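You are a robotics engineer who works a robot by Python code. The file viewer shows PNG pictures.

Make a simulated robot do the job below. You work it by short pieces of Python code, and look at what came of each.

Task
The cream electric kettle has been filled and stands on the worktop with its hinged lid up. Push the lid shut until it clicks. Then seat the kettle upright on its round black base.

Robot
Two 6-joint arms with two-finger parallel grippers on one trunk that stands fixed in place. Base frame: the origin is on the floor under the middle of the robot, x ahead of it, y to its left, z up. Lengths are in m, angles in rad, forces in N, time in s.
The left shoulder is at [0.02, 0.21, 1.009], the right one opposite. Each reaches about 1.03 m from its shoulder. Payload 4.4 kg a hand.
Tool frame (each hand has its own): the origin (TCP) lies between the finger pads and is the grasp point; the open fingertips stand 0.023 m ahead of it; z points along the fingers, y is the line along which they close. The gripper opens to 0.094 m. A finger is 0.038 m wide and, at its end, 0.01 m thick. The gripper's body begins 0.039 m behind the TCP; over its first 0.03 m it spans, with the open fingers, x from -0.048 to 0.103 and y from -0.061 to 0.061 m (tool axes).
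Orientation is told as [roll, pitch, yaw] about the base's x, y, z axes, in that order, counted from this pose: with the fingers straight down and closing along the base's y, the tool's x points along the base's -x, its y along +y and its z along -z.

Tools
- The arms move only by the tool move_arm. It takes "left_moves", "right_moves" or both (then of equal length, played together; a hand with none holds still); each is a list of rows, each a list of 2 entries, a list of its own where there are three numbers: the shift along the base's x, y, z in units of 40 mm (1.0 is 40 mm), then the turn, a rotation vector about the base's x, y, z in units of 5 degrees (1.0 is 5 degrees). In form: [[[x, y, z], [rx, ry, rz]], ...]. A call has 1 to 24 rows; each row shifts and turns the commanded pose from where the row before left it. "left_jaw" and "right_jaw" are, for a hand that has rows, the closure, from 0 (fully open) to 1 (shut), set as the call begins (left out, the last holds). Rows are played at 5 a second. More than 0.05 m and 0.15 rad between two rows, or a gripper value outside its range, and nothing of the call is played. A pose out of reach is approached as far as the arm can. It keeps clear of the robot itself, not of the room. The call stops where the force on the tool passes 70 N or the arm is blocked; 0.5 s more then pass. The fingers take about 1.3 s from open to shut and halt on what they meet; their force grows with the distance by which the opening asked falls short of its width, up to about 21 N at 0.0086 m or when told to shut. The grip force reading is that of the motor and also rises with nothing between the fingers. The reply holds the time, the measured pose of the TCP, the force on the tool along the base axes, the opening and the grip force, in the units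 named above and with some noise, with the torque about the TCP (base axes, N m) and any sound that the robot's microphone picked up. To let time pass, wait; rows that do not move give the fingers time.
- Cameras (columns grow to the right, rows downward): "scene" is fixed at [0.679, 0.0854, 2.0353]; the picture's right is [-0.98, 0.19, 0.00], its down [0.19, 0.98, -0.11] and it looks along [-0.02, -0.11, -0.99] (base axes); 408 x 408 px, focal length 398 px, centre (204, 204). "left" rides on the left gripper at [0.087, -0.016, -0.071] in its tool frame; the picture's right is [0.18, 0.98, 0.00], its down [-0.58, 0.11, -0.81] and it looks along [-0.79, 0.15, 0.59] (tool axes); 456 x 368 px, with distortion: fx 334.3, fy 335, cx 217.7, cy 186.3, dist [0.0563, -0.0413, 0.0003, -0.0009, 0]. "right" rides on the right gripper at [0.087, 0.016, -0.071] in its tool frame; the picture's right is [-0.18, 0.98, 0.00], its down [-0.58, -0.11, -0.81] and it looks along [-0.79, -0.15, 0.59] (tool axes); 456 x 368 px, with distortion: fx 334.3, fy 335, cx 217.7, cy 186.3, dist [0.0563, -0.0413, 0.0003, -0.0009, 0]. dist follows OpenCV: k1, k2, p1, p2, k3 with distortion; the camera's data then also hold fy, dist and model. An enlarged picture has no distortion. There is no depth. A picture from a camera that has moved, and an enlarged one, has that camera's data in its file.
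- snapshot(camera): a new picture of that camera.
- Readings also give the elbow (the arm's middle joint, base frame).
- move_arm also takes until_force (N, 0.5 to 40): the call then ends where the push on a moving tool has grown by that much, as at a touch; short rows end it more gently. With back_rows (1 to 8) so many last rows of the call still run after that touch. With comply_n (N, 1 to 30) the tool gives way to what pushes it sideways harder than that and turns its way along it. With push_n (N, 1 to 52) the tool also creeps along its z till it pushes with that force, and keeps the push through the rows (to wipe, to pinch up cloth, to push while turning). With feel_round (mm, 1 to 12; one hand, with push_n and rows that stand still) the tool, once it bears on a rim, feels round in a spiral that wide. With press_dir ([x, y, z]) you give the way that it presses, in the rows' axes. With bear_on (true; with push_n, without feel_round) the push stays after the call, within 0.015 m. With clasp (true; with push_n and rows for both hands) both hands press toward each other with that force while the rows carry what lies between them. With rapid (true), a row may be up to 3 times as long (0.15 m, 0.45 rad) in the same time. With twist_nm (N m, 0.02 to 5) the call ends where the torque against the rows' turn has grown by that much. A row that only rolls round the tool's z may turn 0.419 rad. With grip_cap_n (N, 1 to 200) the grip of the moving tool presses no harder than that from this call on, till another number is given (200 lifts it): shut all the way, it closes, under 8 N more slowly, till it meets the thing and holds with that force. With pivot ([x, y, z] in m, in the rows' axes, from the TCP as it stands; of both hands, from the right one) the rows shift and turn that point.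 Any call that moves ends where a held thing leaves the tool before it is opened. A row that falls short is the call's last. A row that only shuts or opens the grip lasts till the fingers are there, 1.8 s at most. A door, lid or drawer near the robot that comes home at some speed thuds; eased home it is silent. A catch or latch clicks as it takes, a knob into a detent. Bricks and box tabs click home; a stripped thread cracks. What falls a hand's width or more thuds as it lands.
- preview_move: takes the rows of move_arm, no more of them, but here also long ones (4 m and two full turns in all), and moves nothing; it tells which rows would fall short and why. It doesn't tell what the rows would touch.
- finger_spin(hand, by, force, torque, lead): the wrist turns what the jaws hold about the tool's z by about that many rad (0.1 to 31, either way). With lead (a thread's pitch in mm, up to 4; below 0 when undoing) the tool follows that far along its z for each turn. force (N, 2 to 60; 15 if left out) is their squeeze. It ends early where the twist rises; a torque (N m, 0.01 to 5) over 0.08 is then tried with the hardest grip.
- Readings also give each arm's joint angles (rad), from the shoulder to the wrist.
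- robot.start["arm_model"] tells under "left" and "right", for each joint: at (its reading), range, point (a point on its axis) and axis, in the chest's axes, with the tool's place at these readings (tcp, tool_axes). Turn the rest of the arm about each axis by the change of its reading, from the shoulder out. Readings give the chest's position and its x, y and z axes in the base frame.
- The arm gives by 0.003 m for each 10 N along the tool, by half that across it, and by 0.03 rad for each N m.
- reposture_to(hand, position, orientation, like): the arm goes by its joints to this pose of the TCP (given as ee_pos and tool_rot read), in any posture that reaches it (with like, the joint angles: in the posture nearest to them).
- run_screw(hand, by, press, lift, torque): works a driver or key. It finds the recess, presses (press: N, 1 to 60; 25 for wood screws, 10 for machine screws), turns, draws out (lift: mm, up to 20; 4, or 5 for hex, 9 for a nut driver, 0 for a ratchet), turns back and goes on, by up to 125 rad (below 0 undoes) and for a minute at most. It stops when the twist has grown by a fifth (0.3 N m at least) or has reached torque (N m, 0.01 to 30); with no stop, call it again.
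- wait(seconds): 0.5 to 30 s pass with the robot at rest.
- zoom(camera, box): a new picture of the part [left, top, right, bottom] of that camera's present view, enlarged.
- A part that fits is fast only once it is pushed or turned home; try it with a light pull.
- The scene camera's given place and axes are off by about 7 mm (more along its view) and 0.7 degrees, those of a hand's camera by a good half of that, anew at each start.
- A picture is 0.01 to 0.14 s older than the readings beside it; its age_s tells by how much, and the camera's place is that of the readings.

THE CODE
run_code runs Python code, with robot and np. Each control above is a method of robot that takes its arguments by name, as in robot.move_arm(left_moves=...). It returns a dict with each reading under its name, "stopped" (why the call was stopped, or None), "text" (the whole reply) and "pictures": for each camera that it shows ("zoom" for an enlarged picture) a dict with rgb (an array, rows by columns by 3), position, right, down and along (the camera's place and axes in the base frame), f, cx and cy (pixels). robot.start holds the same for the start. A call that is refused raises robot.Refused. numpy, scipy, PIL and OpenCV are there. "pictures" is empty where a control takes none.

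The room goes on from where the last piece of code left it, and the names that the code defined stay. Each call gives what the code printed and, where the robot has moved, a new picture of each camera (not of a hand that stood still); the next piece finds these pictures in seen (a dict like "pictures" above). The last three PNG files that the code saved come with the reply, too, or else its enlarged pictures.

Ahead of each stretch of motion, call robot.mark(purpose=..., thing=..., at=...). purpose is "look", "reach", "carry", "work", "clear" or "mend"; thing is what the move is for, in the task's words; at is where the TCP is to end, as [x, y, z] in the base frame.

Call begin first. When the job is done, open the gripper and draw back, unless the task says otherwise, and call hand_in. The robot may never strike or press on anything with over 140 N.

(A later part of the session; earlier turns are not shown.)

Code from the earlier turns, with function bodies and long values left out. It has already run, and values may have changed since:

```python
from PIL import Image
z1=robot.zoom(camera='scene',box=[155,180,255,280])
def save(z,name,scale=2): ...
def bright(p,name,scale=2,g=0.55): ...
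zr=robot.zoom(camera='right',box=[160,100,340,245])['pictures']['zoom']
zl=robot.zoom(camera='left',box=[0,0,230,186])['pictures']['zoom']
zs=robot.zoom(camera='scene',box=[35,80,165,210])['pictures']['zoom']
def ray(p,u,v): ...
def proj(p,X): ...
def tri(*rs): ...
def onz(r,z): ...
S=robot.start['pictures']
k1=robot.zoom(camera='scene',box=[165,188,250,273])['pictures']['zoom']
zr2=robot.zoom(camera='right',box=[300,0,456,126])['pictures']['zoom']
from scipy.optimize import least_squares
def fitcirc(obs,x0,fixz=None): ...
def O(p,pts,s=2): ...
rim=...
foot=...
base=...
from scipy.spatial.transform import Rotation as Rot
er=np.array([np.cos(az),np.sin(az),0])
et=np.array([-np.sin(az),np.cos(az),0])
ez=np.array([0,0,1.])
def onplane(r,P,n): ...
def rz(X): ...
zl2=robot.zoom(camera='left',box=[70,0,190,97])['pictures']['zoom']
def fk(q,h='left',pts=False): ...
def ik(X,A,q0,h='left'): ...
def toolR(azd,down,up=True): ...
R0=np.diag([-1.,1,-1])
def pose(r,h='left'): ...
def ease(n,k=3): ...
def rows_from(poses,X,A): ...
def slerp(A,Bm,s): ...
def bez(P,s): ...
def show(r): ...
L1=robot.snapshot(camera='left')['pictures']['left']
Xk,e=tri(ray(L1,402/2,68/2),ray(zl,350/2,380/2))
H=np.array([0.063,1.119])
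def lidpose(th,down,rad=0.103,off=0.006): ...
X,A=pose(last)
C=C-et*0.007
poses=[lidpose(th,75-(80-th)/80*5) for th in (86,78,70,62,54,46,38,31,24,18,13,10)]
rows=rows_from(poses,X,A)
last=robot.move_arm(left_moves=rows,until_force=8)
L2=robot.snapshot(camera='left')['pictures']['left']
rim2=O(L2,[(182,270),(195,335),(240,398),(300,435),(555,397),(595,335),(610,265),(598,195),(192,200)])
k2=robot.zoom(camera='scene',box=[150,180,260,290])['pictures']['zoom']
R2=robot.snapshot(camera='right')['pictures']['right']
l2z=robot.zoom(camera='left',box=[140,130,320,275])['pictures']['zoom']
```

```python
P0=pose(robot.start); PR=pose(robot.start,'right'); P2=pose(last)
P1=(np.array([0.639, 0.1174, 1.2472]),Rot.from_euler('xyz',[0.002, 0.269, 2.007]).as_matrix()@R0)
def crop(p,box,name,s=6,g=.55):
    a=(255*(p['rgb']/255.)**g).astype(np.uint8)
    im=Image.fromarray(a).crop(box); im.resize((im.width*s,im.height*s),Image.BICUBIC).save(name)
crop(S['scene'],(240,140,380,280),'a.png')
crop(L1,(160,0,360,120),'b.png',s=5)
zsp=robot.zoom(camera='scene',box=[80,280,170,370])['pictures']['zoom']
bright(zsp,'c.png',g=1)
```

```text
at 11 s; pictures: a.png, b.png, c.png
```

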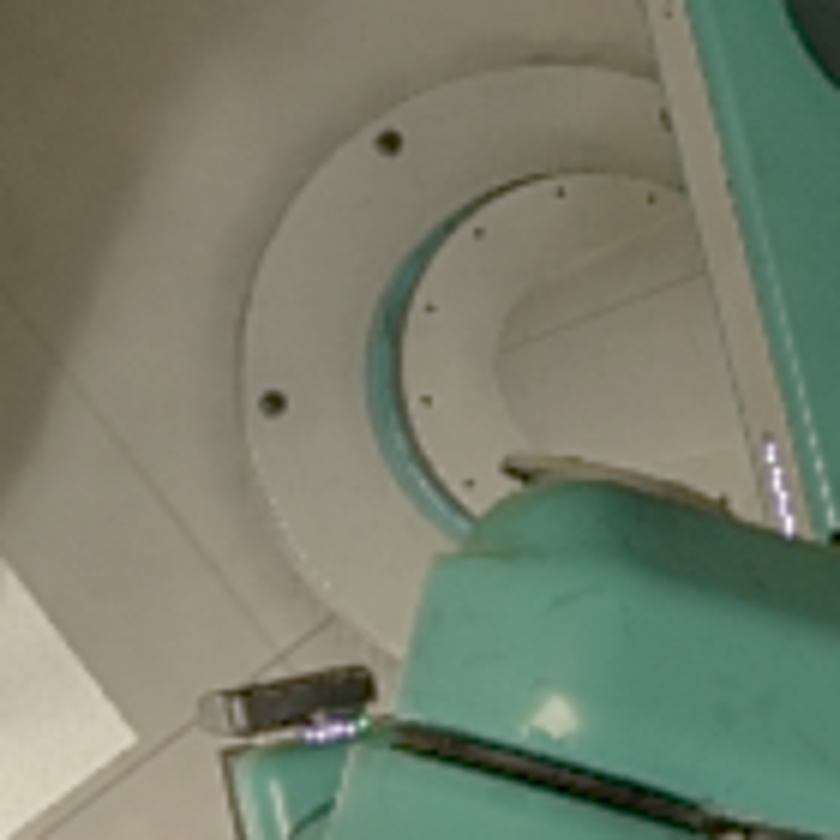

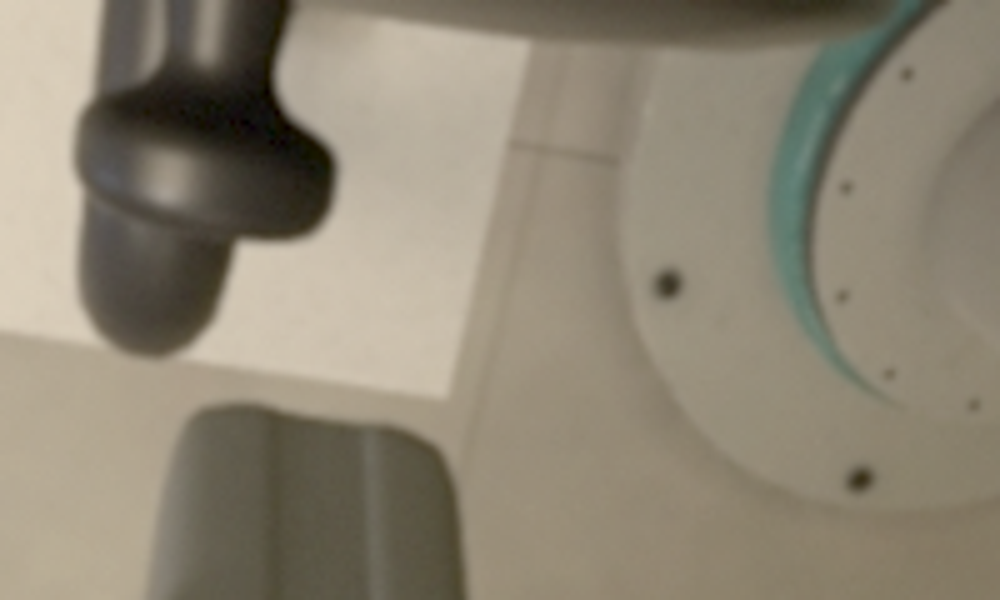

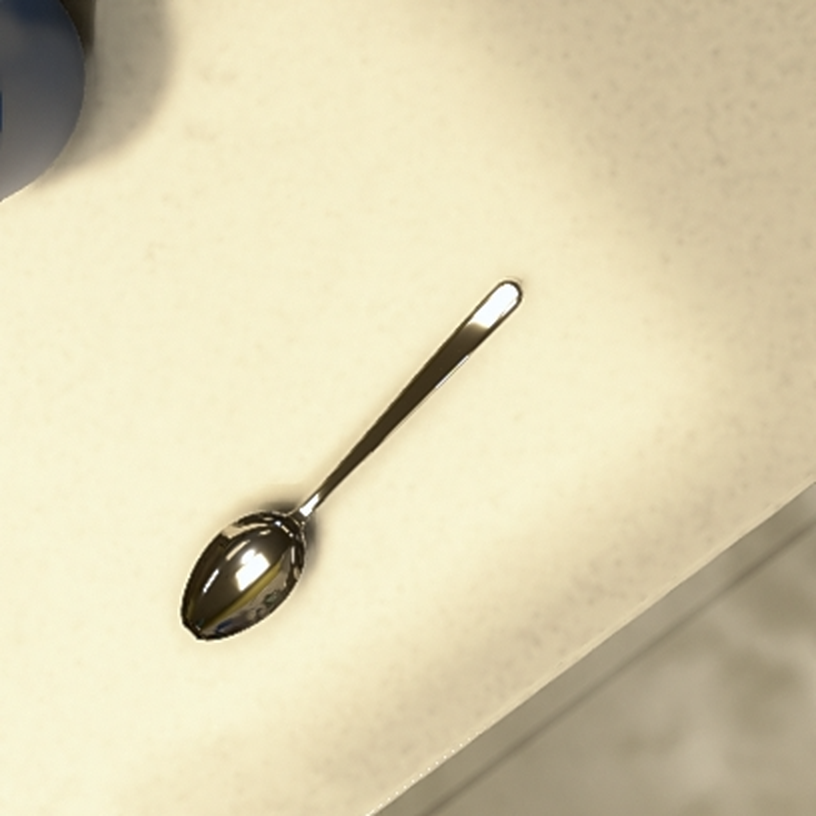

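```python
z1p=z1['pictures']['zoom']
for p in (S['scene'],z1p,zs,k1,k2,zsp): p['cam']='s'; p['A']=np.eye(3)
for p in (S['left'],zl,zl2): p['cam']='l'; p['A']=P0[1]
L1['cam']='l';L1['A']=P1[1];L2['cam']='l';L2['A']=P2[1]
for p in (S['right'],zr,zr2): p['cam']='r'; p['A']=PR[1]
def corr(p,cal):
    c=cal[p['cam']]; A=p['A']; R=Rot.from_rotvec(A@c[3:]).as_matrix()
    q=dict(p); q['position']=p['position']+A@c[:3]
    for k in('right','down','along'): q[k]=R@p[k]
    return q
PT={
'corner':[(S['scene'],240+138/6,140+738/6),(L1,160+447/5,399/5)],
'boltA':[(S['scene'],240+273/6,140+403/6),(L1,160+667/5,285/5),(L2,648/2,305.5/2)],
'boltB':[(S['scene'],240+389/6,140+141/6),(L2,614/2,108/2)],
'sw1':[(k1,107/2,752/2),(zl2,614/2,385/2),(L2,155/2,195/2)],
'sw2':[(k1,184/2,787/2),(zl2,684/2,313/2)],
'spoon':[(zsp,515/2,283/2),(zl,806/2,454/2)],
'spneck':[(zsp,298/2,518/2),(zl,878/2,583/2)],
'knob':[(k1,502/2,586/2),(L1,160+206/5,166/5)],
'bend':[(zr,277/2,168/2),(zs,537/2,305/2)],
'cend':[(zr,720/2,265/2),(zs,410/2,698/2)],
'back':[(S['right'],310/2,218/2),(zs,636/2,80/2)],
'plate':[(zr,190/2,622/2),(zs,316/2,92/2)],
}
CI={'rim':(rim+rim2,[.688,.028,.058,1.105]),'foot':(foot,[.688,.028,.079,.925]),'base':(base,[.99,-.187,.087,.945])}
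X0={k:tri(*[ray(*o) for o in v])[0] for k,v in PT.items()}
def unpack(x):
    cal={'s':x[0:6],'l':x[6:12],'r':x[12:18]}; i=18;P={};Cc={}
    for k in PT:P[k]=x[i:i+3];i+=3
    for k in CI:Cc[k]=x[i:i+4];i+=4
    return cal,P,Cc
def resid(x,verbose=False):
    cal,P,Cc=unpack(x); r=[]
    r+=list(cal['s']/np.r_[.005,.005,.01,[.008]*3]);r+=list(cal['l']/np.r_[[.003]*3,[.005]*3]);r+=list(cal['r']/np.r_[[.003]*3,[.005]*3])
    cache={}
    def cc(p):
        if id(p) not in cache: cache[id(p)]=corr(p,cal)
        return cache[id(p)]
    for k,v in PT.items():
        for p,u,w in v:
            q=cc(p); dist=np.linalg.norm(P[k]-q['position'])
            sig=.0012 if p['cam']=='s' else np.hypot(.003,.0007/dist)
            e=(proj(q,P[k])[0]-[u,w])/q['f']/sig; r+=list(e)
            if verbose: print(k,p['cam'],e.round(1))
    for k,(obs,_) in CI.items():
        c=Cc[k]; e=[(np.linalg.norm(onz(ray(cc(p),u,v),c[3])[:2]-c[:2])-c[2])/.0015 for p,u,v in obs]; r+=e
        if verbose: print(k,np.round(e,1))
    r+=list((Cc['rim'][:2]-Cc['foot'][:2])/.0005)
    r+=[(P['corner'][2]-P['back'][2])/.002,(P['spoon'][2]-P['corner'][2]-.004)/.004]
    r+=list((proj(cc(L1),P1[0]+P1[1]@np.array([.018,0,.023]))[0]-[449/2,167/2])/[1.5,4])
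    return np.array(r)
def solve():
    x0=np.r_[np.zeros(18),np.concatenate([X0[k] for k in PT]),np.concatenate([c[1] for c in CI.values()])]
    s=least_squares(resid,x0,loss='soft_l1',x_scale=.005); resid(s.x,True); return unpack(s.x)
cal,PP,CC=solve()
print(cal);print(PP);print(CC)
```

```text
corner s [-0.2 -6.2]
corner l [-0.9  2. ]
boltA s [ 0.4 19.6]
boltA l [ 40.5 -13.9]
boltA l [-0.5  0.2]
boltB s [ 0.1 22.8]
boltB l [41.5 -1.8]
sw1 s [-0.4 -0.1]
sw1 l [0.3 0.2]
sw1 l [0.4 0.1]
sw2 s [ 0.  -0.4]
sw2 l [0.4 0.1]
spoon s [0.5 0.4]
spoon l [-1.7  0.6]
spneck s [0.1 0.2]
spneck l [-0.4 -0.1]
knob s [-0.6  0.8]
knob l [ 0.8 -0.1]
bend r [ 1.2 -0.4]
bend s [-0.2 -0.6]
cend r [-0.1  0.1]
cend s [0.  0.1]
back r [-0.1 -4.6]
back s [-0.7  0. ]
plate r [-0.5  0.2]
plate s [0.1 0.3]
rim [-0.5  0.1  0.1  0.3 -0.9  0.3 -0.  -0.   0.7  0.1  0.  -0.2 -0.3 -0.3
 -0.2 -0.3  0.4 -0.2  0.  -0.3 -1.2  0.7  0.3  0.3  0.6  0.2]
foot [ 0.8 -0.3 -0.4 -0.9 -0.6  1.4  0.6 -0.   0.2  0.1 -0.4]
base [ 0.5  0.1  0.5 -0.1 -0.4 -1.1 -0.1  0.8 -0.3 -0.2 -1.8  0.2  0.5  0.9
 -0.1 -0.8 -0.7  0.4  1.4  1.2  0.  -1.2 -0.3]
{'s': array([ 0.0026, -0.0142,  0.0034,  0.0205, -0.0024, -0.0104]), 'l': array([-0.0016,  0.0003, -0.0079, -0.0092,  0.0352, -0.0071]), 'r': array([ 0.0037, -0.0003,  0.0079, -0.0048,  0.0102,  0.0015])}
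{'corner': array([0.5251, 0.1606, 0.8837]), 'boltA': array([0.411 , 0.0501, 0.7799]), 'boltB': array([ 0.0796, -0.1631, -0.0634]), 'sw1': array([0.7714, 0.1262, 0.9079]), 'sw2': array([0.7506, 0.1403, 0.9112]), 'spoon': array([0.9064, 0.2294, 0.884 ]), 'spneck': array([0.9862, 0.2855, 0.8851]), 'knob': array([0.6567, 0.0958, 1.1788]), 'bend': array([ 0.8493, -0.2908,  0.9203]), 'cend': array([ 0.9382, -0.1235,  0.921 ]), 'back': array([ 0.7893, -0.3994,  0.8849]), 'plate': array([ 0.891 , -0.3327,  1.097 ])}
{'rim': array([0.6861, 0.0302, 0.0606, 1.0976]), 'foot': array([0.6862, 0.0306, 0.0802, 0.9065]), 'base': array([ 0.9957, -0.1878,  0.0897,  0.9219])}
at 11 s; pictures: none, as the robot has not moved
```

```python
for p,l in [(S['scene'],[(285.5,207.2),(304.8,163.5)]),(L1,[(160+667/5,57),(160+860/5,96),(429,7.7)]),(L2,[(307,54),(324,152.7),(377.5,28),(414,74.5)])]:
    for uv in l: print(p['cam'],uv,onz(ray(p,*uv),.02))
```

```text
s (285.5, 207.2) [ 0.2318 -0.041   0.02  ]
s (304.8, 163.5) [ 0.0856 -0.2428  0.02  ]
l (293.4, 57) [0.1443 0.2065 0.02  ]
l (332.0, 96) [-0.1027  0.2313  0.02  ]
l (429, 7.7) [-0.1432 -0.1965  0.02  ]
l (307, 54) [ 0.2435 -0.0205  0.02  ]
l (324, 152.7) [-0.1039  0.2334  0.02  ]
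l (377.5, 28) [ 0.0978 -0.2208  0.02  ]
l (414, 74.5) [-0.148  -0.1941  0.02  ]
at 11 s; pictures: none, as the robot has not moved
```

```python
PT['boltA']=[(S['scene'],285.5,207.2),(L2,307,54)]
PT['boltB']=[(S['scene'],304.8,163.5),(L2,377.5,28)]
PT['boltC']=[(L1,332,96),(L2,324,152.7)]
PT['boltD']=[(L1,429,7.7),(L2,414,74.5)]
X0={k:tri(*[ray(*o) for o in v])[0] for k,v in PT.items()}
for k in 'ABCD': X0['bolt'+k]=onz(ray(*PT['bolt'+k][1]),.02)
resid0=resid
def resid(x,verbose=False):
    r=list(resid0(x,verbose)); cal,P,Cc=unpack(x)
    b=np.array([P['bolt'+k] for k in 'ABCD']); rr=np.hypot(b[:,0],b[:,1])
    r+=list((rr-rr.mean())/.002)+list((b[:,2]-b[:,2].mean())/.001)+[(b[:,2].mean()-.02)/.01]
    return np.array(r)
cal,PP,CC=solve()
print(cal);print(PP);print(CC)
```

```text
corner s [-0.2  0.4]
corner l [ 0.5 -0. ]
boltA s [-0.1  0.2]
boltA l [ 0.1 -0.2]
boltB s [0.  0.2]
boltB l [ 0.1 -0. ]
sw1 s [ 0. -0.]
sw1 l [ 0. -0.]
sw1 l [-0. -0.]
sw2 s [ 0.  -0.1]
sw2 l [0.2 0.1]
spoon s [0.2 0.5]
spoon l [-1.  0.]
spneck s [-0.  -0.1]
spneck l [0.3 0.1]
knob s [-0.4  0.4]
knob l [0.4 0. ]
bend r [ 0.6 -0.3]
bend s [-0.1 -0.4]
cend r [-0.2  0.1]
cend s [0.1 0.1]
back r [ 0.4 -0.5]
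back s [-0.2 -0.3]
plate r [-0.2  0.1]
plate s [0.  0.1]
boltC l [-0.1  0.2]
boltC l [ 0.1 -0.4]
boltD l [-0.   0.7]
boltD l [-0.1 -0.8]
rim [-0.6  0.3  0.5  1.  -0.1  0.8  0.2 -0.1  0.5 -0.1 -0.1 -0.2 -0.1 -0.1
 -0.1 -0.3  0.2 -0.6 -0.2 -0.1 -0.6  0.5 -0.1 -0.1  0.2 -0.3]
foot [ 0.7 -0.3 -0.3 -0.6  0.1  1.3  0.4 -0.3 -0.1 -0.2 -0.2]
base [ 0.2 -0.1  0.5  0.2 -0.1 -1.  -0.1  0.9  0.1  0.1 -1.7  0.2  0.6  1.1
 -0.  -0.9 -1.   0.1  1.3  1.1 -0.1 -1.5 -0.5]
{'s': array([ 0.0029, -0.0011, -0.0011,  0.0059, -0.0039, -0.0057]), 'l': array([ 0.0023,  0.0015, -0.0058, -0.0009,  0.0041,  0.0005]), 'r': array([ 0.001 ,  0.0005,  0.0039, -0.0048,  0.0037, -0.0002])}
{'corner': array([0.5331, 0.1625, 0.9109]), 'boltA': array([ 0.2449, -0.0268,  0.0285]), 'boltB': array([ 0.0986, -0.2262,  0.0285]), 'sw1': array([0.77  , 0.1222, 0.9354]), 'sw2': array([0.7503, 0.1359, 0.9376]), 'spoon': array([0.901, 0.222, 0.914]), 'spneck': array([0.9758, 0.2751, 0.9214]), 'knob': array([0.6582, 0.0956, 1.186 ]), 'bend': array([ 0.8514, -0.2895,  0.9315]), 'cend': array([ 0.9378, -0.1228,  0.934 ]), 'back': array([ 0.7904, -0.3929,  0.9111]), 'plate': array([ 0.893 , -0.3296,  1.1057]), 'boltC': array([-0.1   ,  0.2256,  0.0285]), 'boltD': array([-0.1434, -0.2008,  0.0285])}
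{'rim': array([0.6884, 0.0292, 0.0593, 1.1048]), 'foot': array([0.6885, 0.0293, 0.0782, 0.9153]), 'base': array([ 0.9949, -0.1863,  0.089 ,  0.935 ])}
at 11 s; pictures: none, as the robot has not moved
```

```python
def R_(p,u,v,s=2): return ray(corr(p,cal),u/s,v/s)
C=np.array([0.6884,0.0292,0])
for nm,r in [('knob',PP['knob']),('handle s',onz(R_(k1,605,742),1.09)),('handle l',onz(R_(L1,382,115),1.09)),('spout',onz(R_(k1,135,72),1.11))]:
    d=r-C; print(nm,r,np.degrees(np.arctan2(d[1],d[0])),np.hypot(*d[:2]))
print('hinge end',rz(tri(R_(zl2,130,255),R_(k1,510,538))[0]))
a=onz(R_(zl2,130,255),1.108);b=onz(R_(zl2,243,448),1.108);print(rz(a),rz(b))
lid=[R_(zl,*uv) for uv in [(165,58),(110,88),(250,75),(330,135),(400,245),(428,340),(436,430),(420,520),(375,590),(68,145),(52,230),(60,310)]]+[R_(k1,*uv) for uv in [(233,655),(657,365)]]
def lres(x):
    r,z,rho,t=x; u=-er*np.cos(t)+ez*np.sin(t); c=C+er*r+ez*z
    a=np.linspace(0,2*np.pi,1500); P=c+rho*(np.outer(np.cos(a),u)+np.outer(np.sin(a),et))
    return [np.linalg.norm(np.cross(P-o,d),axis=1).min() for o,d in lid]
s=least_squares(lres,[.05,1.17,.058,1.38],diff_step=1e-3);print(s.x,np.degrees(s.x[3]),s.fun.round(4))
for uv in [(160+330/5,2),(160+550/5,42/5)]:
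    print(rz(onz(R_(L1,*uv,s=1),1.22)))
for Y,Am in poses:
    t=Y+Am[:,2]*.023; print(rz(t+Am[:,0]*.018),rz(t-Am[:,0]*.018))
```

```text
knob [0.6582 0.0956 1.186 ] 114.48178528139884 0.07295546259441553
handle s [0.638  0.1386 1.09  ] 114.73628739142737 0.12049576045362519
handle l [0.6413 0.1333 1.09  ] 114.3458956158143 0.11431552016263716
spout [ 0.7181 -0.0432  1.11  ] -67.71480189159709 0.07829072062915292
hinge end [0.0647 0.012  1.112 ]
[0.0606 0.0124 1.108 ] [ 0.0604 -0.0154  1.108 ]
[0.0536 1.1716 0.0581 1.4181] 81.24940606369766 [0.0001 0.0004 0.0006 0.0001 0.0004 0.     0.0001 0.0001 0.0003 0.0001
 0.0002 0.0008 0.0015 0.0002]
[0.0539 0.004  1.22  ]
[0.0532 0.0189 1.22  ]
[0.0612 0.004  1.2295] [0.0959 0.004  1.2199]
[0.0451 0.0004 1.229 ] [0.0799 0.0004 1.2196]
[0.0292 0.0004 1.2277] [0.0638 0.0004 1.218 ]
[0.0134 0.0004 1.2238] [0.048  0.0004 1.2138]
[-0.0017  0.0004  1.2174] [0.0328 0.0004 1.2071]
[-0.0158  0.0004  1.2086] [0.0186 0.0004 1.198 ]
[-0.0284  0.0004  1.1975] [0.0059 0.0004 1.1866]
[-0.0379  0.0004  1.1862] [-0.0037  0.0004  1.1751]
[-0.0457  0.0004  1.1737] [-0.0115  0.0004  1.1622]
[-0.0507  0.0004  1.1626] [-0.0166  0.0004  1.151 ]
[-0.0532  0.0004  1.1558] [-0.0192  0.0004  1.144 ]
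[-0.0545  0.0004  1.1517] [-0.0206  0.0004  1.1397]
at 11 s; pictures: none, as the robot has not moved
```

```python
az=np.radians(114.5); er=np.array([np.cos(az),np.sin(az),0]); et=np.array([-np.sin(az),np.cos(az),0])
H=np.array([0.062,1.112])
def knobpose(th,down,gap=0.):
    t=np.radians(th); U=-er*np.cos(t)+ez*np.sin(t); N=er*np.sin(t)+ez*np.cos(t)
    K=C+er*H[0]+ez*H[1]+U*.0714+N*.0224
    Am=toolR(-65.5,down); zt=Am[:,2]
    tip=K-zt*(.005+.008*abs(zt@U)+gap)
    return tip-zt*.023,Am
X,A=pose(last)
Xe,Ae=knobpose(81,42,gap=.012); Xe=Xe+er*.006-ez*.004
tip0=X+A[:,2]*.023; tipe=Xe+Ae[:,2]*.023
poses=[]
for s in ease(15,2):
    t=bez([tip0,C-er*.045+ez*1.30,C+er*.15+ez*1.335,tipe],s); Am=slerp(A,Ae,np.clip((s-.3)/.7,0,1))
    poses.append((t-Am[:,2]*.023,Am)); print(rz(t+Am[:,0]*.018),rz(t-Am[:,0]*.018),rz(t-Am[:,0]*.048-Am[:,2]*.062))
rows=rows_from(poses,X,A)
print(max(np.linalg.norm(r[0])*.04 for r in rows))
print(robot.preview_move(left_moves=rows)['text'])
```

```text
[-0.0534 -0.0005  1.1656] [-0.0193 -0.0003  1.1538] [ 0.0293 -0.      1.2026]
[-0.0517 -0.0005  1.1871] [-0.0177 -0.0003  1.1753] [0.0309 0.0001 1.2241]
[-0.0444 -0.0004  1.2157] [-0.0103 -0.0002  1.2039] [0.0383 0.0001 1.2527]
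[-0.0323 -0.0003  1.2398] [ 0.0018 -0.0001  1.2281] [0.0504 0.0002 1.2769]
[-0.0166 -0.0002  1.2595] [ 0.0174 -0.0001  1.2475] [0.0663 0.0003 1.2961]
[ 0.0017 -0.0002  1.2752] [ 0.0349 -0.      1.2614] [0.0864 0.0003 1.3071]
[ 0.021  -0.0001  1.286 ] [ 0.0535 -0.      1.2703] [0.1074 0.0003 1.3131]
[ 0.0402 -0.0001  1.2917] [0.0717 0.     1.2742] [0.128  0.0002 1.314 ]
[ 0.0581 -0.0001  1.2921] [0.0885 0.     1.2729] [0.1469 0.0002 1.3095]
[ 0.0732 -0.0001  1.2871] [0.1026 0.     1.2663] [0.1629 0.0002 1.2995]
[ 0.0845 -0.      1.2765] [0.1127 0.     1.2541] [0.1748 0.0001 1.284 ]
[ 0.0907 -0.      1.2602] [0.1176 0.     1.2362] [0.1812 0.0001 1.2626]
[ 0.0906 -0.      1.238 ] [0.1161 0.     1.2126] [0.1811 0.0001 1.2354]
[ 0.0863 -0.      1.2198] [0.1109 0.     1.1935] [0.1767 0.     1.2139]
[0.0828 0.     1.2097] [ 0.1069 -0.      1.1829] [ 0.173  -0.      1.2021]
0.02954676991716222
every row is in reach
at 11 s; pictures: scene
```

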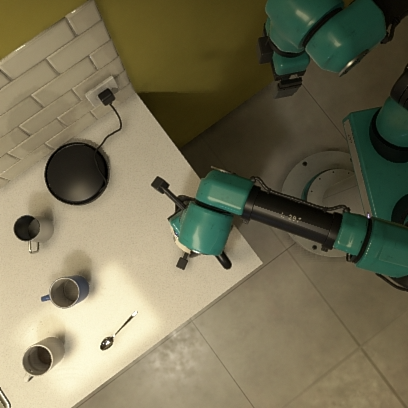

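```python
robot.mark(purpose='mend',thing='kettle lid',at=Xe.tolist())
last=robot.move_arm(left_moves=rows)
show(last)
def snapL():
    p=robot.snapshot(camera='left')['pictures']['left']; p['cam']='l'; p['A']=pose(last)[1]; return p
L3=snapL()
bright(L3,'a.png')
print(proj(corr(L3,cal),PP['knob'])*2)
```

```text
time_s: 14.4
left_ee_pos: [0.6419, 0.1296, 1.2109]
left_tool_rot: [0.003, 0.837, 1.999]
left_contact_force: [-0.8, 0.9, 0.2]
left_moment: [0.01, 0.01, 0.0]
left_width: 0.0
left_finger_force: 16.6
left_joint angles: [-0.241, 0.382, 0.0, 1.503, 0.431, 0.871, 1.963]
left_elbow: [0.2241, 0.3038, 1.4198]
left joints allow a turn about the tool's z of: [4.887, -1.047]
[[432.6582 138.4046]]
at 14 s; pictures: scene, left, a.png
```

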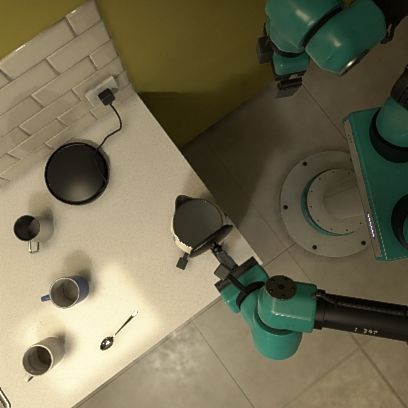

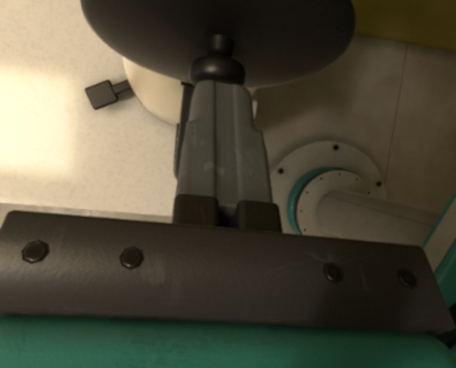

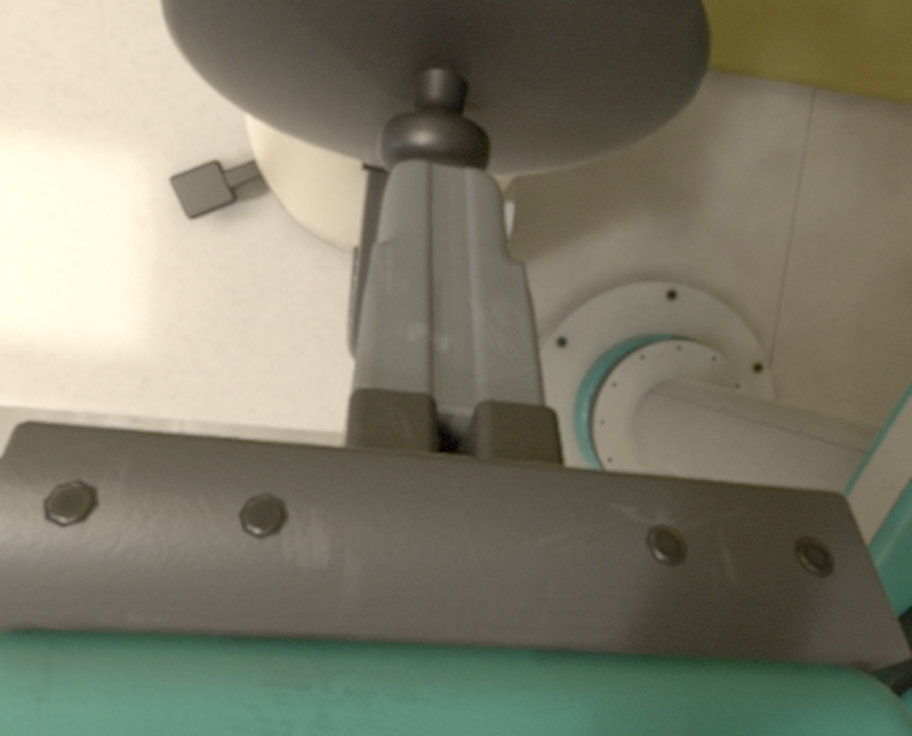

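```python
X,A=pose(last)
dn=lambda th: 42+(81-th)/81*33
poses=[knobpose(81,42,gap=.006)]+[knobpose(th,dn(th)) for th in (79,72,64,56,48,40,32,25,19,15)]
rows=rows_from(poses,X,A)
robot.mark(purpose='work',thing='kettle lid',at=knobpose(0,75)[0].tolist())
last=robot.move_arm(left_moves=rows,until_force=10)
show(last)
L4=snapL()
bright(L4,'a.png')
```

```text
time_s: 19.4
left_ee_pos: [0.6844, 0.0383, 1.1788]
left_tool_rot: [0.0, 0.371, 2.001]
left_contact_force: [-0.5, 0.4, 0.6]
left_moment: [0.03, -0.01, 0.0]
left_width: 0.0
left_finger_force: 16.1
left_joint angles: [-0.438, 0.625, 0.0, 1.29, -0.084, 1.096, 2.445]
left_elbow: [0.298, 0.2084, 1.3898]
left joints allow a turn about the tool's z of: [5.411, -0.524]
heard: click
at 19 s; pictures: scene, left, a.png
```

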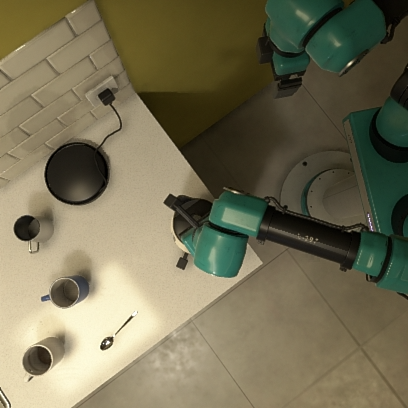

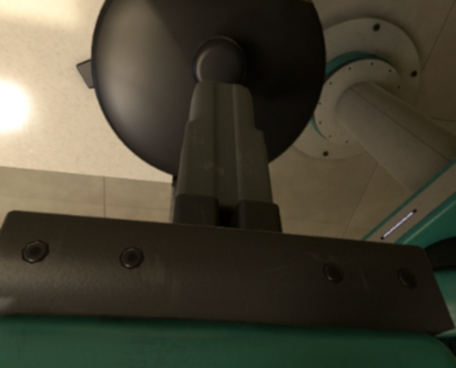

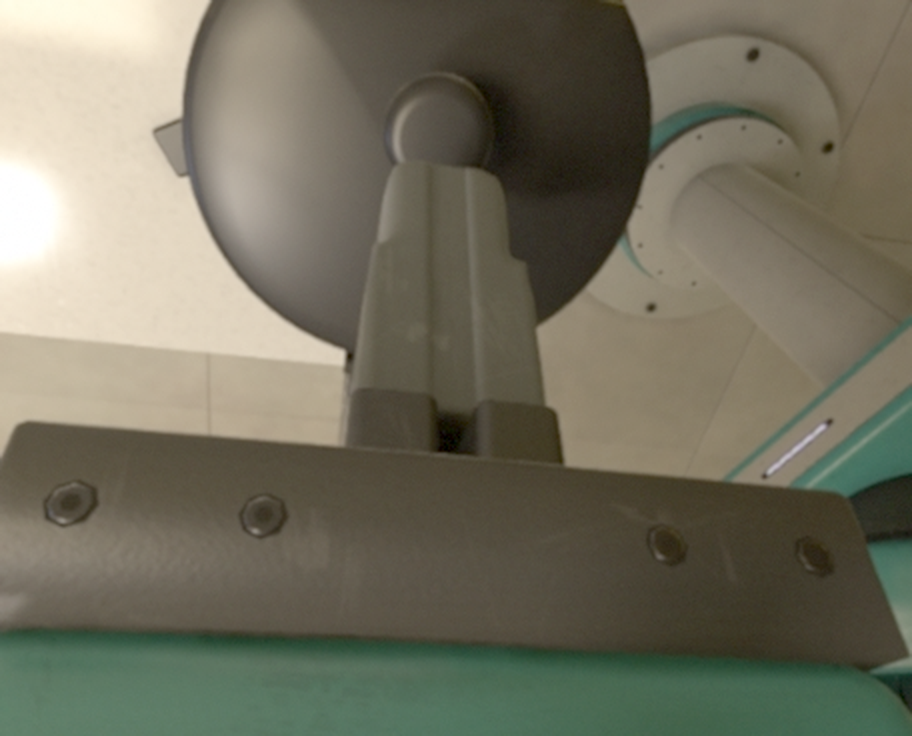

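```python
o,d=R_(L4,440,127)
for th in (15,10,6,3,0,-3):
    t=np.radians(th); U=-er*np.cos(t)+ez*np.sin(t); N=er*np.sin(t)+ez*np.cos(t)
    K=C+er*H[0]+ez*H[1]+U*.0714+N*.0224
    print(th,proj(corr(L4,cal),K)*2,rz(K))
lidpts=[(corr(L4,cal),u/2,v/2) for u,v in [(208,3),(184,110),(195,200),(245,285),(320,338),(540,325),(600,262),(640,190),(651,110),(632,20)]]
for z in (1.105,1.11,1.115,1.12): print(z,fitcirc(lidpts,[.68,.03,.06,z],z))
```

```text
15 [[433.9311 212.9099]] [-0.0012  0.      1.1521]
10 [[434.8882 188.0088]] [-0.0044  0.      1.1465]
6 [[435.2581 170.3141]] [-0.0067  0.      1.1417]
3 [[435.3148 158.4032]] [-0.0081 -0.      1.1381]
0 [[435.1914 147.6819]] [-0.0094  0.      1.1344]
-3 [[434.8976 138.1573]] [-0.0105  0.      1.1306]
1.105 (array([0.687 , 0.0311, 0.0598, 1.105 ]), array([ 0.1, -0.6,  0.2,  0.4, -0.2,  0.6, -1. ,  0.2,  0.2,  0.1]))
1.11 (array([0.688 , 0.0301, 0.0581, 1.11  ]), array([ 0.1, -0.5,  0.2,  0.4, -0.2,  0.6, -1. ,  0.2,  0.2,  0.1]))
1.115 (array([0.689 , 0.0291, 0.0564, 1.115 ]), array([ 0.1, -0.5,  0.2,  0.4, -0.2,  0.6, -0.9,  0.2,  0.1,  0.1]))
1.12 (array([0.69  , 0.0281, 0.0547, 1.12  ]), array([ 0.1, -0.5,  0.2,  0.4, -0.2,  0.5, -0.9,  0.2,  0.1,  0.1]))
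at 19 s; pictures: none, as the robot has not moved
```

```python
X,A=pose(last)
poses=[(knobpose(th,69)[0],A) for th in (11,7,4,2,0,-1.5,-3,-4.5,-6,-7.5)]
last=robot.move_arm(left_moves=rows_from(poses,X,A),until_force=5)
show(last); print(last['stopped'])
L5=snapL()
bright(L5,'a.png')
X,A=pose(last); print(rz(X+A[:,2]*.023), rz(knobpose(0,69)[0]+A[:,2]*.023))
```

```text
time_s: 22.0
left_ee_pos: [0.6882, 0.0291, 1.16]
left_tool_rot: [0.0, 0.371, 2.001]
left_contact_force: [0.5, -0.6, 1.1]
left_moment: [-0.02, -0.05, 0.02]
left_width: 0.0
left_finger_force: 16.3
left_joint angles: [-0.438, 0.646, 0.0, 1.307, -0.086, 1.058, 2.45]
left_elbow: [0.304, 0.2045, 1.3801]
left joints allow a turn about the tool's z of: [5.411, -0.524]
stopped in row 10 (left hand): the force on the tool changed by as much as was asked; the commanded pose now lies on the row's line, as far along as the tool got
stopped in row 10 (left hand): the force on the tool changed by as much as was asked; the commanded pose now lies on the row's line, as far along as the tool got
[-0.0083  0.0002  1.1386] [-0.0067 -0.      1.1418]
at 22 s; pictures: scene, left, a.png
```

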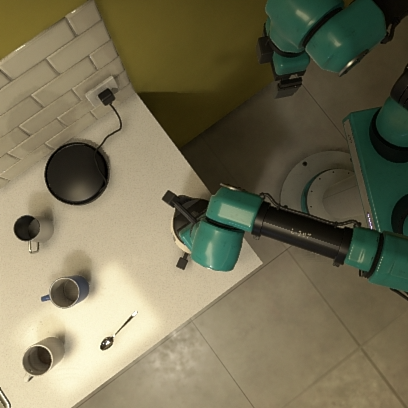

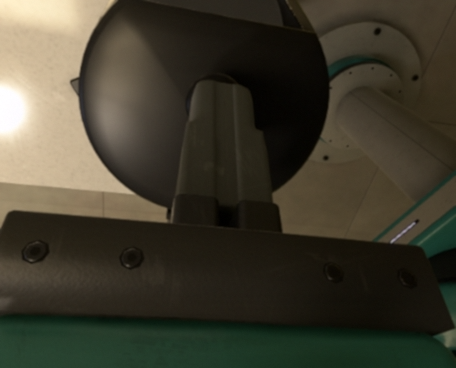

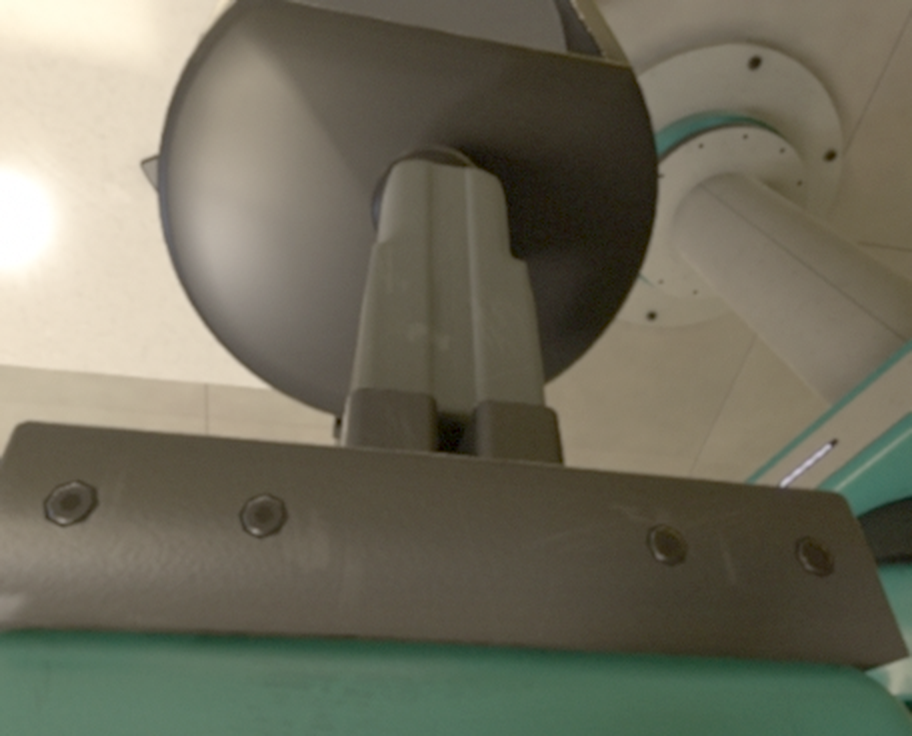

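```python
for uv in [(375,140),(450,128),(520,112),(570,90),(605,55),(622,5)]:
    print(uv,rz(onplane(R_(zl,*uv),C,et)))
for a,b in [((575,5),(760,5)),((250,163),(285,348))]:
    r1=R_(zl2,*a);r2=R_(zl2,*b); m=onplane((r1[0],(r1[1]+r2[1])/2),C,et)
    print(rz(m),np.linalg.norm(m-r1[0])*np.linalg.norm(r1[1]-r2[1]))
print('scene width',rz(onz(R_(k1,520,708),1.10)),rz(onz(R_(k1,598,650),1.10)),rz(onz(R_(k1,630,773),1.08)))
print('L1 end',rz(onz(R_(L1,380,142),1.09)))
B=np.r_[CC['base'][:2],0]
for uv in [(30,228),(65,290)]: print('mug',onz(R_(S['scene'],*uv,s=1),1.0))
print('wall',onz(R_(zs,636,80),.911),onz(R_(zs,0,525),.911))
inner=[(corr(zs,cal),u/2,v/2) for u,v in [(78,590),(115,480),(190,420),(350,430),(425,510),(440,590),(400,705),(330,752),(260,765),(165,738),(100,675)]]+[(corr(zr,cal),u/2,v/2) for u,v in [(385,370),(410,430),(475,470),(560,479),(650,460),(730,405),(758,340),(600,246),(480,270)]]
print(fitcirc(inner,[.99,-.18,.08,.93]))
q=np.array(last['left_joint angles'])
for dwn in (0,10,20):
  q=np.array([0.01,0.54,0,1.72,1.25,0.81,1.02])
  for a in (-65.5,-55,-50,-45,-40):
    X_=(C if a==-65.5 else B)-toolR(a,0)[:,2]*.105+ez*1.08
    q,e=ik(X_,toolR(a,dwn),q); print(dwn,a,q.round(2),round(e,4))
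```

```text
(375, 140) [0.0565 0.     1.0868]
(450, 128) [0.0783 0.     1.0905]
(520, 112) [0.0975 0.     1.0914]
(570, 90) [0.1103 0.     1.0867]
(605, 55) [0.118 0.    1.073]
(622, 5) [0.1197 0.     1.0475]
[0.1204 0.     1.0467] 0.025373726320162406
[ 0.0683 -0.      1.0894] 0.022445685758989874
scene width [ 0.1012 -0.0115  1.1   ] [0.101 0.012 1.1  ] [0.1309 0.0012 1.08  ]
L1 end [0.1242 0.0003 1.09  ]
mug [ 1.1182 -0.0518  1.    ]
mug [1.0547 0.1225 1.    ]
wall [ 0.7903 -0.3926  0.911 ] [ 1.1134 -0.2432  0.911 ]
(array([ 0.9945, -0.1866,  0.0812,  0.9356]), array([-0.2,  0.3,  0.7, -1.5, -1.1, -0.7,  2.9,  1.4,  0.1, -1.5, -0.5,
        0.8, -0.7,  1.3,  1. , -0.1, -2. , -0.1, -0.1, -0.1]))
0 -65.5 [0.09 0.6  0.   1.7  1.56 1.09 0.75] 0.0
0 -55 [-0.24  1.34  0.    0.31  1.22  0.7   1.58] 0.0
0 -50 [-0.25  1.26  0.    0.5   1.38  0.58  1.4 ] 0.0
0 -45 [-0.26  1.22  0.    0.62  1.54  0.47  1.22] 0.0
0 -40 [-0.27  1.19  0.    0.71  1.77  0.4   0.99] 0.0
10 -65.5 [0.04 0.56 0.   1.69 1.41 0.94 0.9 ] 0.0
10 -55 [-0.28  1.35  0.    0.24  0.88  0.73  1.89] 0.0
10 -50 [-0.3   1.25  0.    0.47  0.97  0.55  1.77] 0.0
10 -45 [-0.32  1.2   0.    0.6   1.05  0.41  1.7 ] 0.0
10 -40 [-0.34  1.17  0.    0.68  1.13  0.28  1.64] 0.0
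20 -65.5 [-0.01  0.53  0.    1.67  1.2   0.82  1.1 ] 0.0
20 -55 [-0.32  1.41  0.    0.09  0.57  0.84  2.17] 0.0045
20 -50 [-0.34  1.28  0.    0.4   0.59  0.63  2.13] 0.0
20 -45 [-0.37  1.21  0.    0.57  0.56  0.46  2.17] 0.0
20 -40 [-0.4   1.17  0.    0.68  0.47  0.31  2.29] 0.0
at 22 s; pictures: none, as the robot has not moved
```

```python
X,A=pose(last)
for uv,y in [((18,424),-.061),((840,491),.061)]:
    P=onplane(R_(L5,*uv),X+A[:,1]*y,A[:,1]); print('palm',A.T@(P-X))
Ag=toolR(-65.5,0); Xp=C+er*.112+ez*1.078
poses=[]
hb=np.array([(.06,1.088),(.08,1.09),(.098,1.091),(.11,1.087),(.118,1.073),(.12,1.06),(.12,1.045),(.12,1.03)])
for s in ease(14,2):
    Y=bez([X,C+er*.02+ez*1.21,C+er*.15+ez*1.17,Xp],s); Am=slerp(A,Ag,min(1,s*1.15))
    poses.append((Y,Am))
    pal=np.array([rz(Y+Am[:,0]*x-Am[:,2]*.039)[[0,2]] for x in np.linspace(-.048,.03,9)])
    print(rz(Y),np.linalg.norm(pal[:,None]-hb[None],axis=2).min()-.012)
rows=rows_from(poses,X,A)
print(max(np.linalg.norm(r[1])*np.pi/36 for r in rows),robot.preview_move(left_moves=rows)['text'])
```

```text
palm [-0.0093 -0.061  -0.0195]
palm [ 0.0099  0.061  -0.0289]
[0.0019 0.0002 1.164 ] 0.08050972315349227
[0.0071 0.0002 1.1706] 0.08151335009886049
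[0.0179 0.0001 1.1777] 0.08070320621396974
[0.0313 0.0001 1.1812] 0.07627625195728671
[0.0464 0.0001 1.1814] 0.06980778276553673
[0.0622 0.     1.1784] 0.06315821700724324
[0.0777 0.     1.1723] 0.055295314771094534
[0.0921 0.     1.1632] 0.047450224261977175
[0.1043 0.     1.1513] 0.041517231685913564
[0.1133 0.     1.1367] 0.035481558893320955
[0.1183 0.     1.1195] 0.02963986483433857
[0.1182 0.     1.0999] 0.025197252414590737
[0.1148 0.     1.0855] 0.02186163112356197
[ 0.112 -0.     1.078] 0.019000000000000055
0.11498071774020874 every row is in reach
at 22 s; pictures: scene
```

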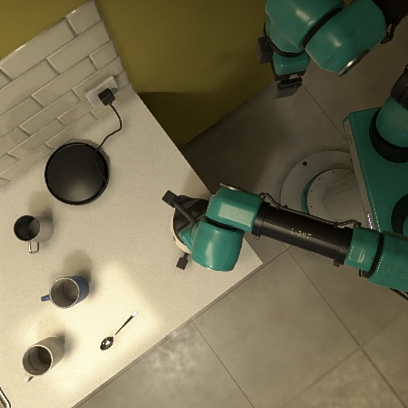

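```python
robot.mark(purpose='reach',thing='kettle handle',at=(C+er*.093+ez*1.078).tolist())
last=robot.move_arm(left_moves=rows,left_jaw=0.35)
show(last)
L6=snapL(); bright(L6,'a.png')
k3=robot.zoom(camera='scene',box=[160,185,260,285])['pictures']['zoom']; k3['cam']='s';k3['A']=np.eye(3)
bright(k3,'b.png')
```

```text
time_s: 25.3
left_ee_pos: [0.6411, 0.1323, 1.077]
left_tool_rot: [0.454, 1.568, 2.453]
left_contact_force: [-0.4, 0.0, 0.3]
left_moment: [0.0, 0.0, -0.03]
left_width: 0.0607
left_finger_force: 0.1
left_joint angles: [0.098, 0.593, 0.0, 1.712, 1.557, 1.096, 0.749]
left_elbow: [0.3119, 0.3626, 1.3421]
left joints allow a turn about the tool's z of: [3.665, -2.269]
at 25 s; pictures: scene, left, a.png, b.png
```

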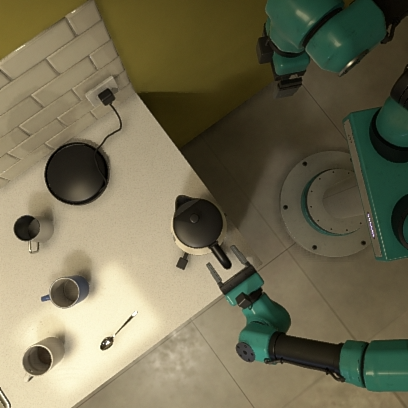

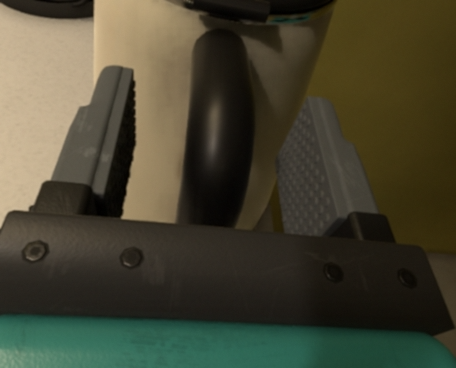

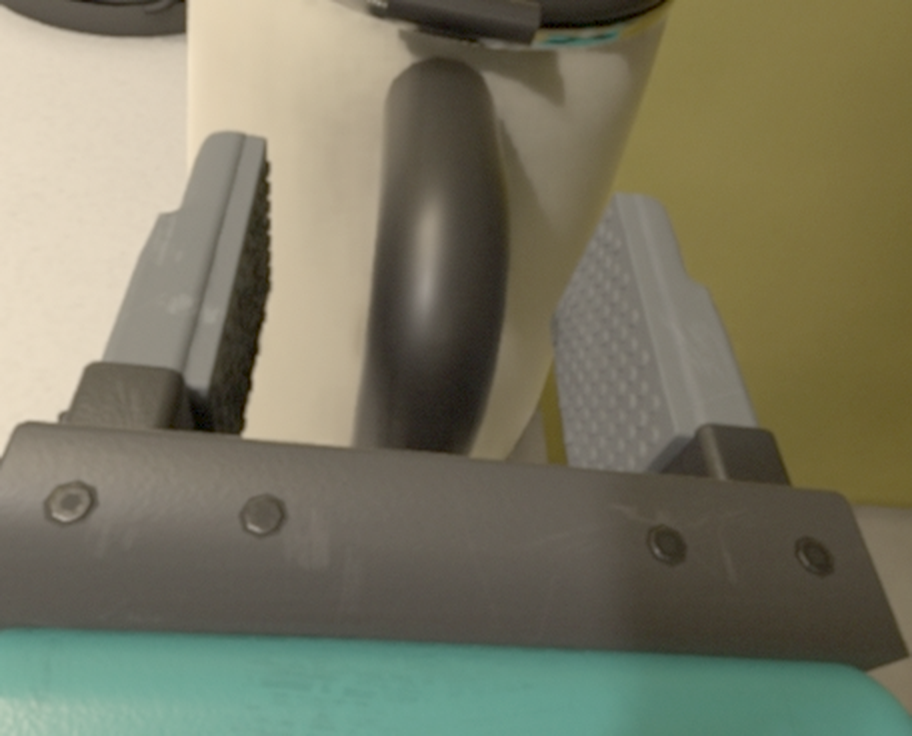

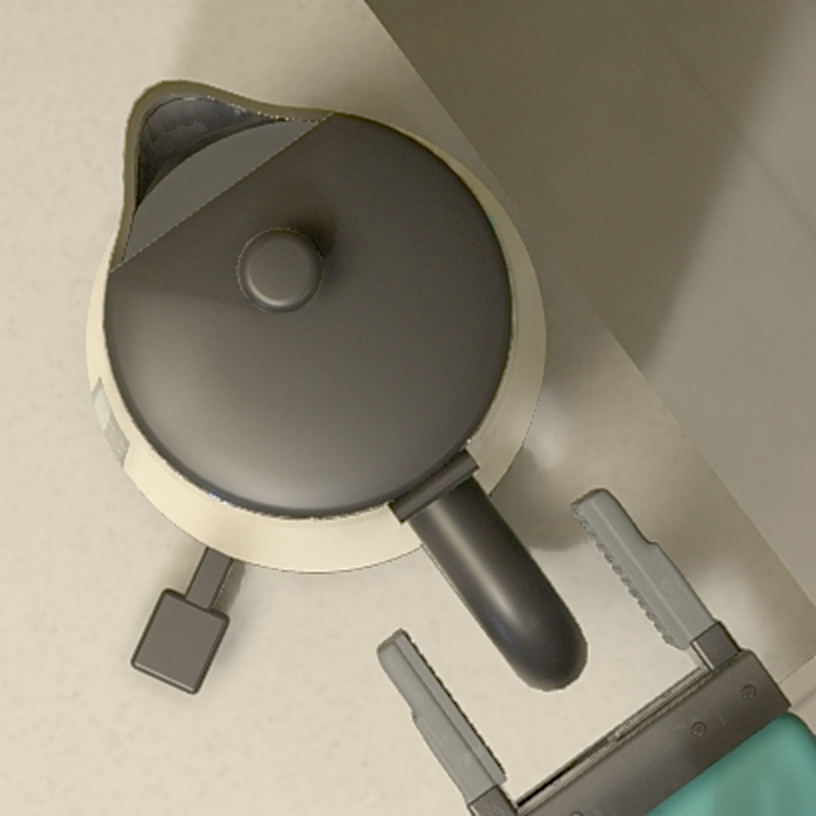

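```python
X,A=pose(last); print(rz(X))
for nm,uv,z in [('tipL',(402,630),1.095),('tipR',(574,503),1.095),('hend',(570,684),1.06),('palm low',(600,737),1.05),('palm top',(615,742),1.106),('hL',(470,613),1.09),('hR',(537,563),1.09),('hinge1',(396,513),1.112),('hinge2',(473,459),1.112),('knob',(279,270),1.134)]:
    print(nm,rz(onz(R_(k3,*uv),z)))
print('hinge',rz(tri(R_(k3,473,459),R_(L6,538,22))[0]))
for a,b in [((385,120),(498,125)),((376,220),(508,235)),((369,320),(500,335)),((357,430),(474,440))]:
    r1=R_(L6,*a);r2=R_(L6,*b); d=(r1[1]+r2[1]);d/=np.linalg.norm(d); m=r1[0]+d*.0240/np.linalg.norm(r1[1]-r2[1]); print(rz(m))
print('root top',rz(onplane(R_(L6,440,57),C+er*.0595,er)))
```

```text
[0.1134 0.0003 1.077 ]
tipL [ 0.0887 -0.0308  1.095 ]
tipR [0.0885 0.0304 1.095 ]
hend [ 0.1321 -0.0004  1.06  ]
palm low [ 0.1507 -0.0022  1.05  ]
palm top [ 0.1488 -0.0004  1.106 ]
hL [ 0.0965 -0.0122  1.09  ]
hR [0.0963 0.0118 1.09  ]
hinge1 [ 0.0607 -0.0127  1.112 ]
hinge2 [0.0612 0.0138 1.112 ]
knob [-0.0128  0.0003  1.134 ]
hinge [0.0612 0.014  1.108 ]
[0.061  0.0005 1.0841]
[0.0954 0.0001 1.0855]
[0.1095 0.0009 1.0742]
[0.1176 0.0016 1.0494]
root top [ 0.0595 -0.0024  1.0972]
at 25 s; pictures: none, as the robot has not moved
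```

```python
poses=[(X-er*d-ez*.0015*min(1,d/.012),A) for d in (.005,.010,.014,.017,.019,.0205,.0215)]
last=robot.move_arm(left_moves=rows_from(poses,X,A),until_force=2.5)
show(last); print(rz(pose(last)[0]))
Z=[[0,0,0],[0,0,0]]
last=robot.move_arm(left_moves=[Z],left_jaw=1.0)
show(last)
L7=snapL(); bright(L7,'a.png')
def zS(box):
    p=robot.zoom(camera='scene',box=box)['pictures']['zoom']; p['cam']='s';p['A']=np.eye(3); return p
def zR(box):
    p=robot.zoom(camera='right',box=box)['pictures']['zoom']; p['cam']='r';p['A']=PR[1]; return p
k4=zS([160,185,260,285]); bright(k4,'b.png')
```

```text
time_s: 27.0
left_ee_pos: [0.6499, 0.1153, 1.0766]
left_tool_rot: [0.375, 1.565, 2.373]
left_contact_force: [0.0, 0.4, -0.6]
left_moment: [-0.02, -0.01, -0.03]
left_width: 0.0607
left_finger_force: 0.1
left_joint angles: [0.07, 0.616, 0.0, 1.693, 1.576, 1.077, 0.745]
left_elbow: [0.3244, 0.3517, 1.3369]
left joints allow a turn about the tool's z of: [3.665, -2.269]
stopped in row 6 (left hand): the force on the tool changed by as much as was asked; the commanded pose now lies on the row's line, as far along as the tool got
[ 0.0943 -0.0007  1.0766]
time_s: 27.9
left_ee_pos: [0.6487, 0.1161, 1.0751]
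left_tool_rot: [0.292, 1.566, 2.288]
left_contact_force: [-0.6, -0.2, 0.9]
left_mean force: [-0.2, 0.14, -0.01]
left_moment: [0.03, -0.02, -0.1]
left_width: 0.0239
left_finger_force: 20.4
left_joint angles: [0.07, 0.616, 0.0, 1.693, 1.576, 1.077, 0.744]
left_elbow: [0.3244, 0.3517, 1.3369]
left joints allow a turn about the tool's z of: [3.665, -2.269]
at 28 s; pictures: scene, left, a.png, b.png
```

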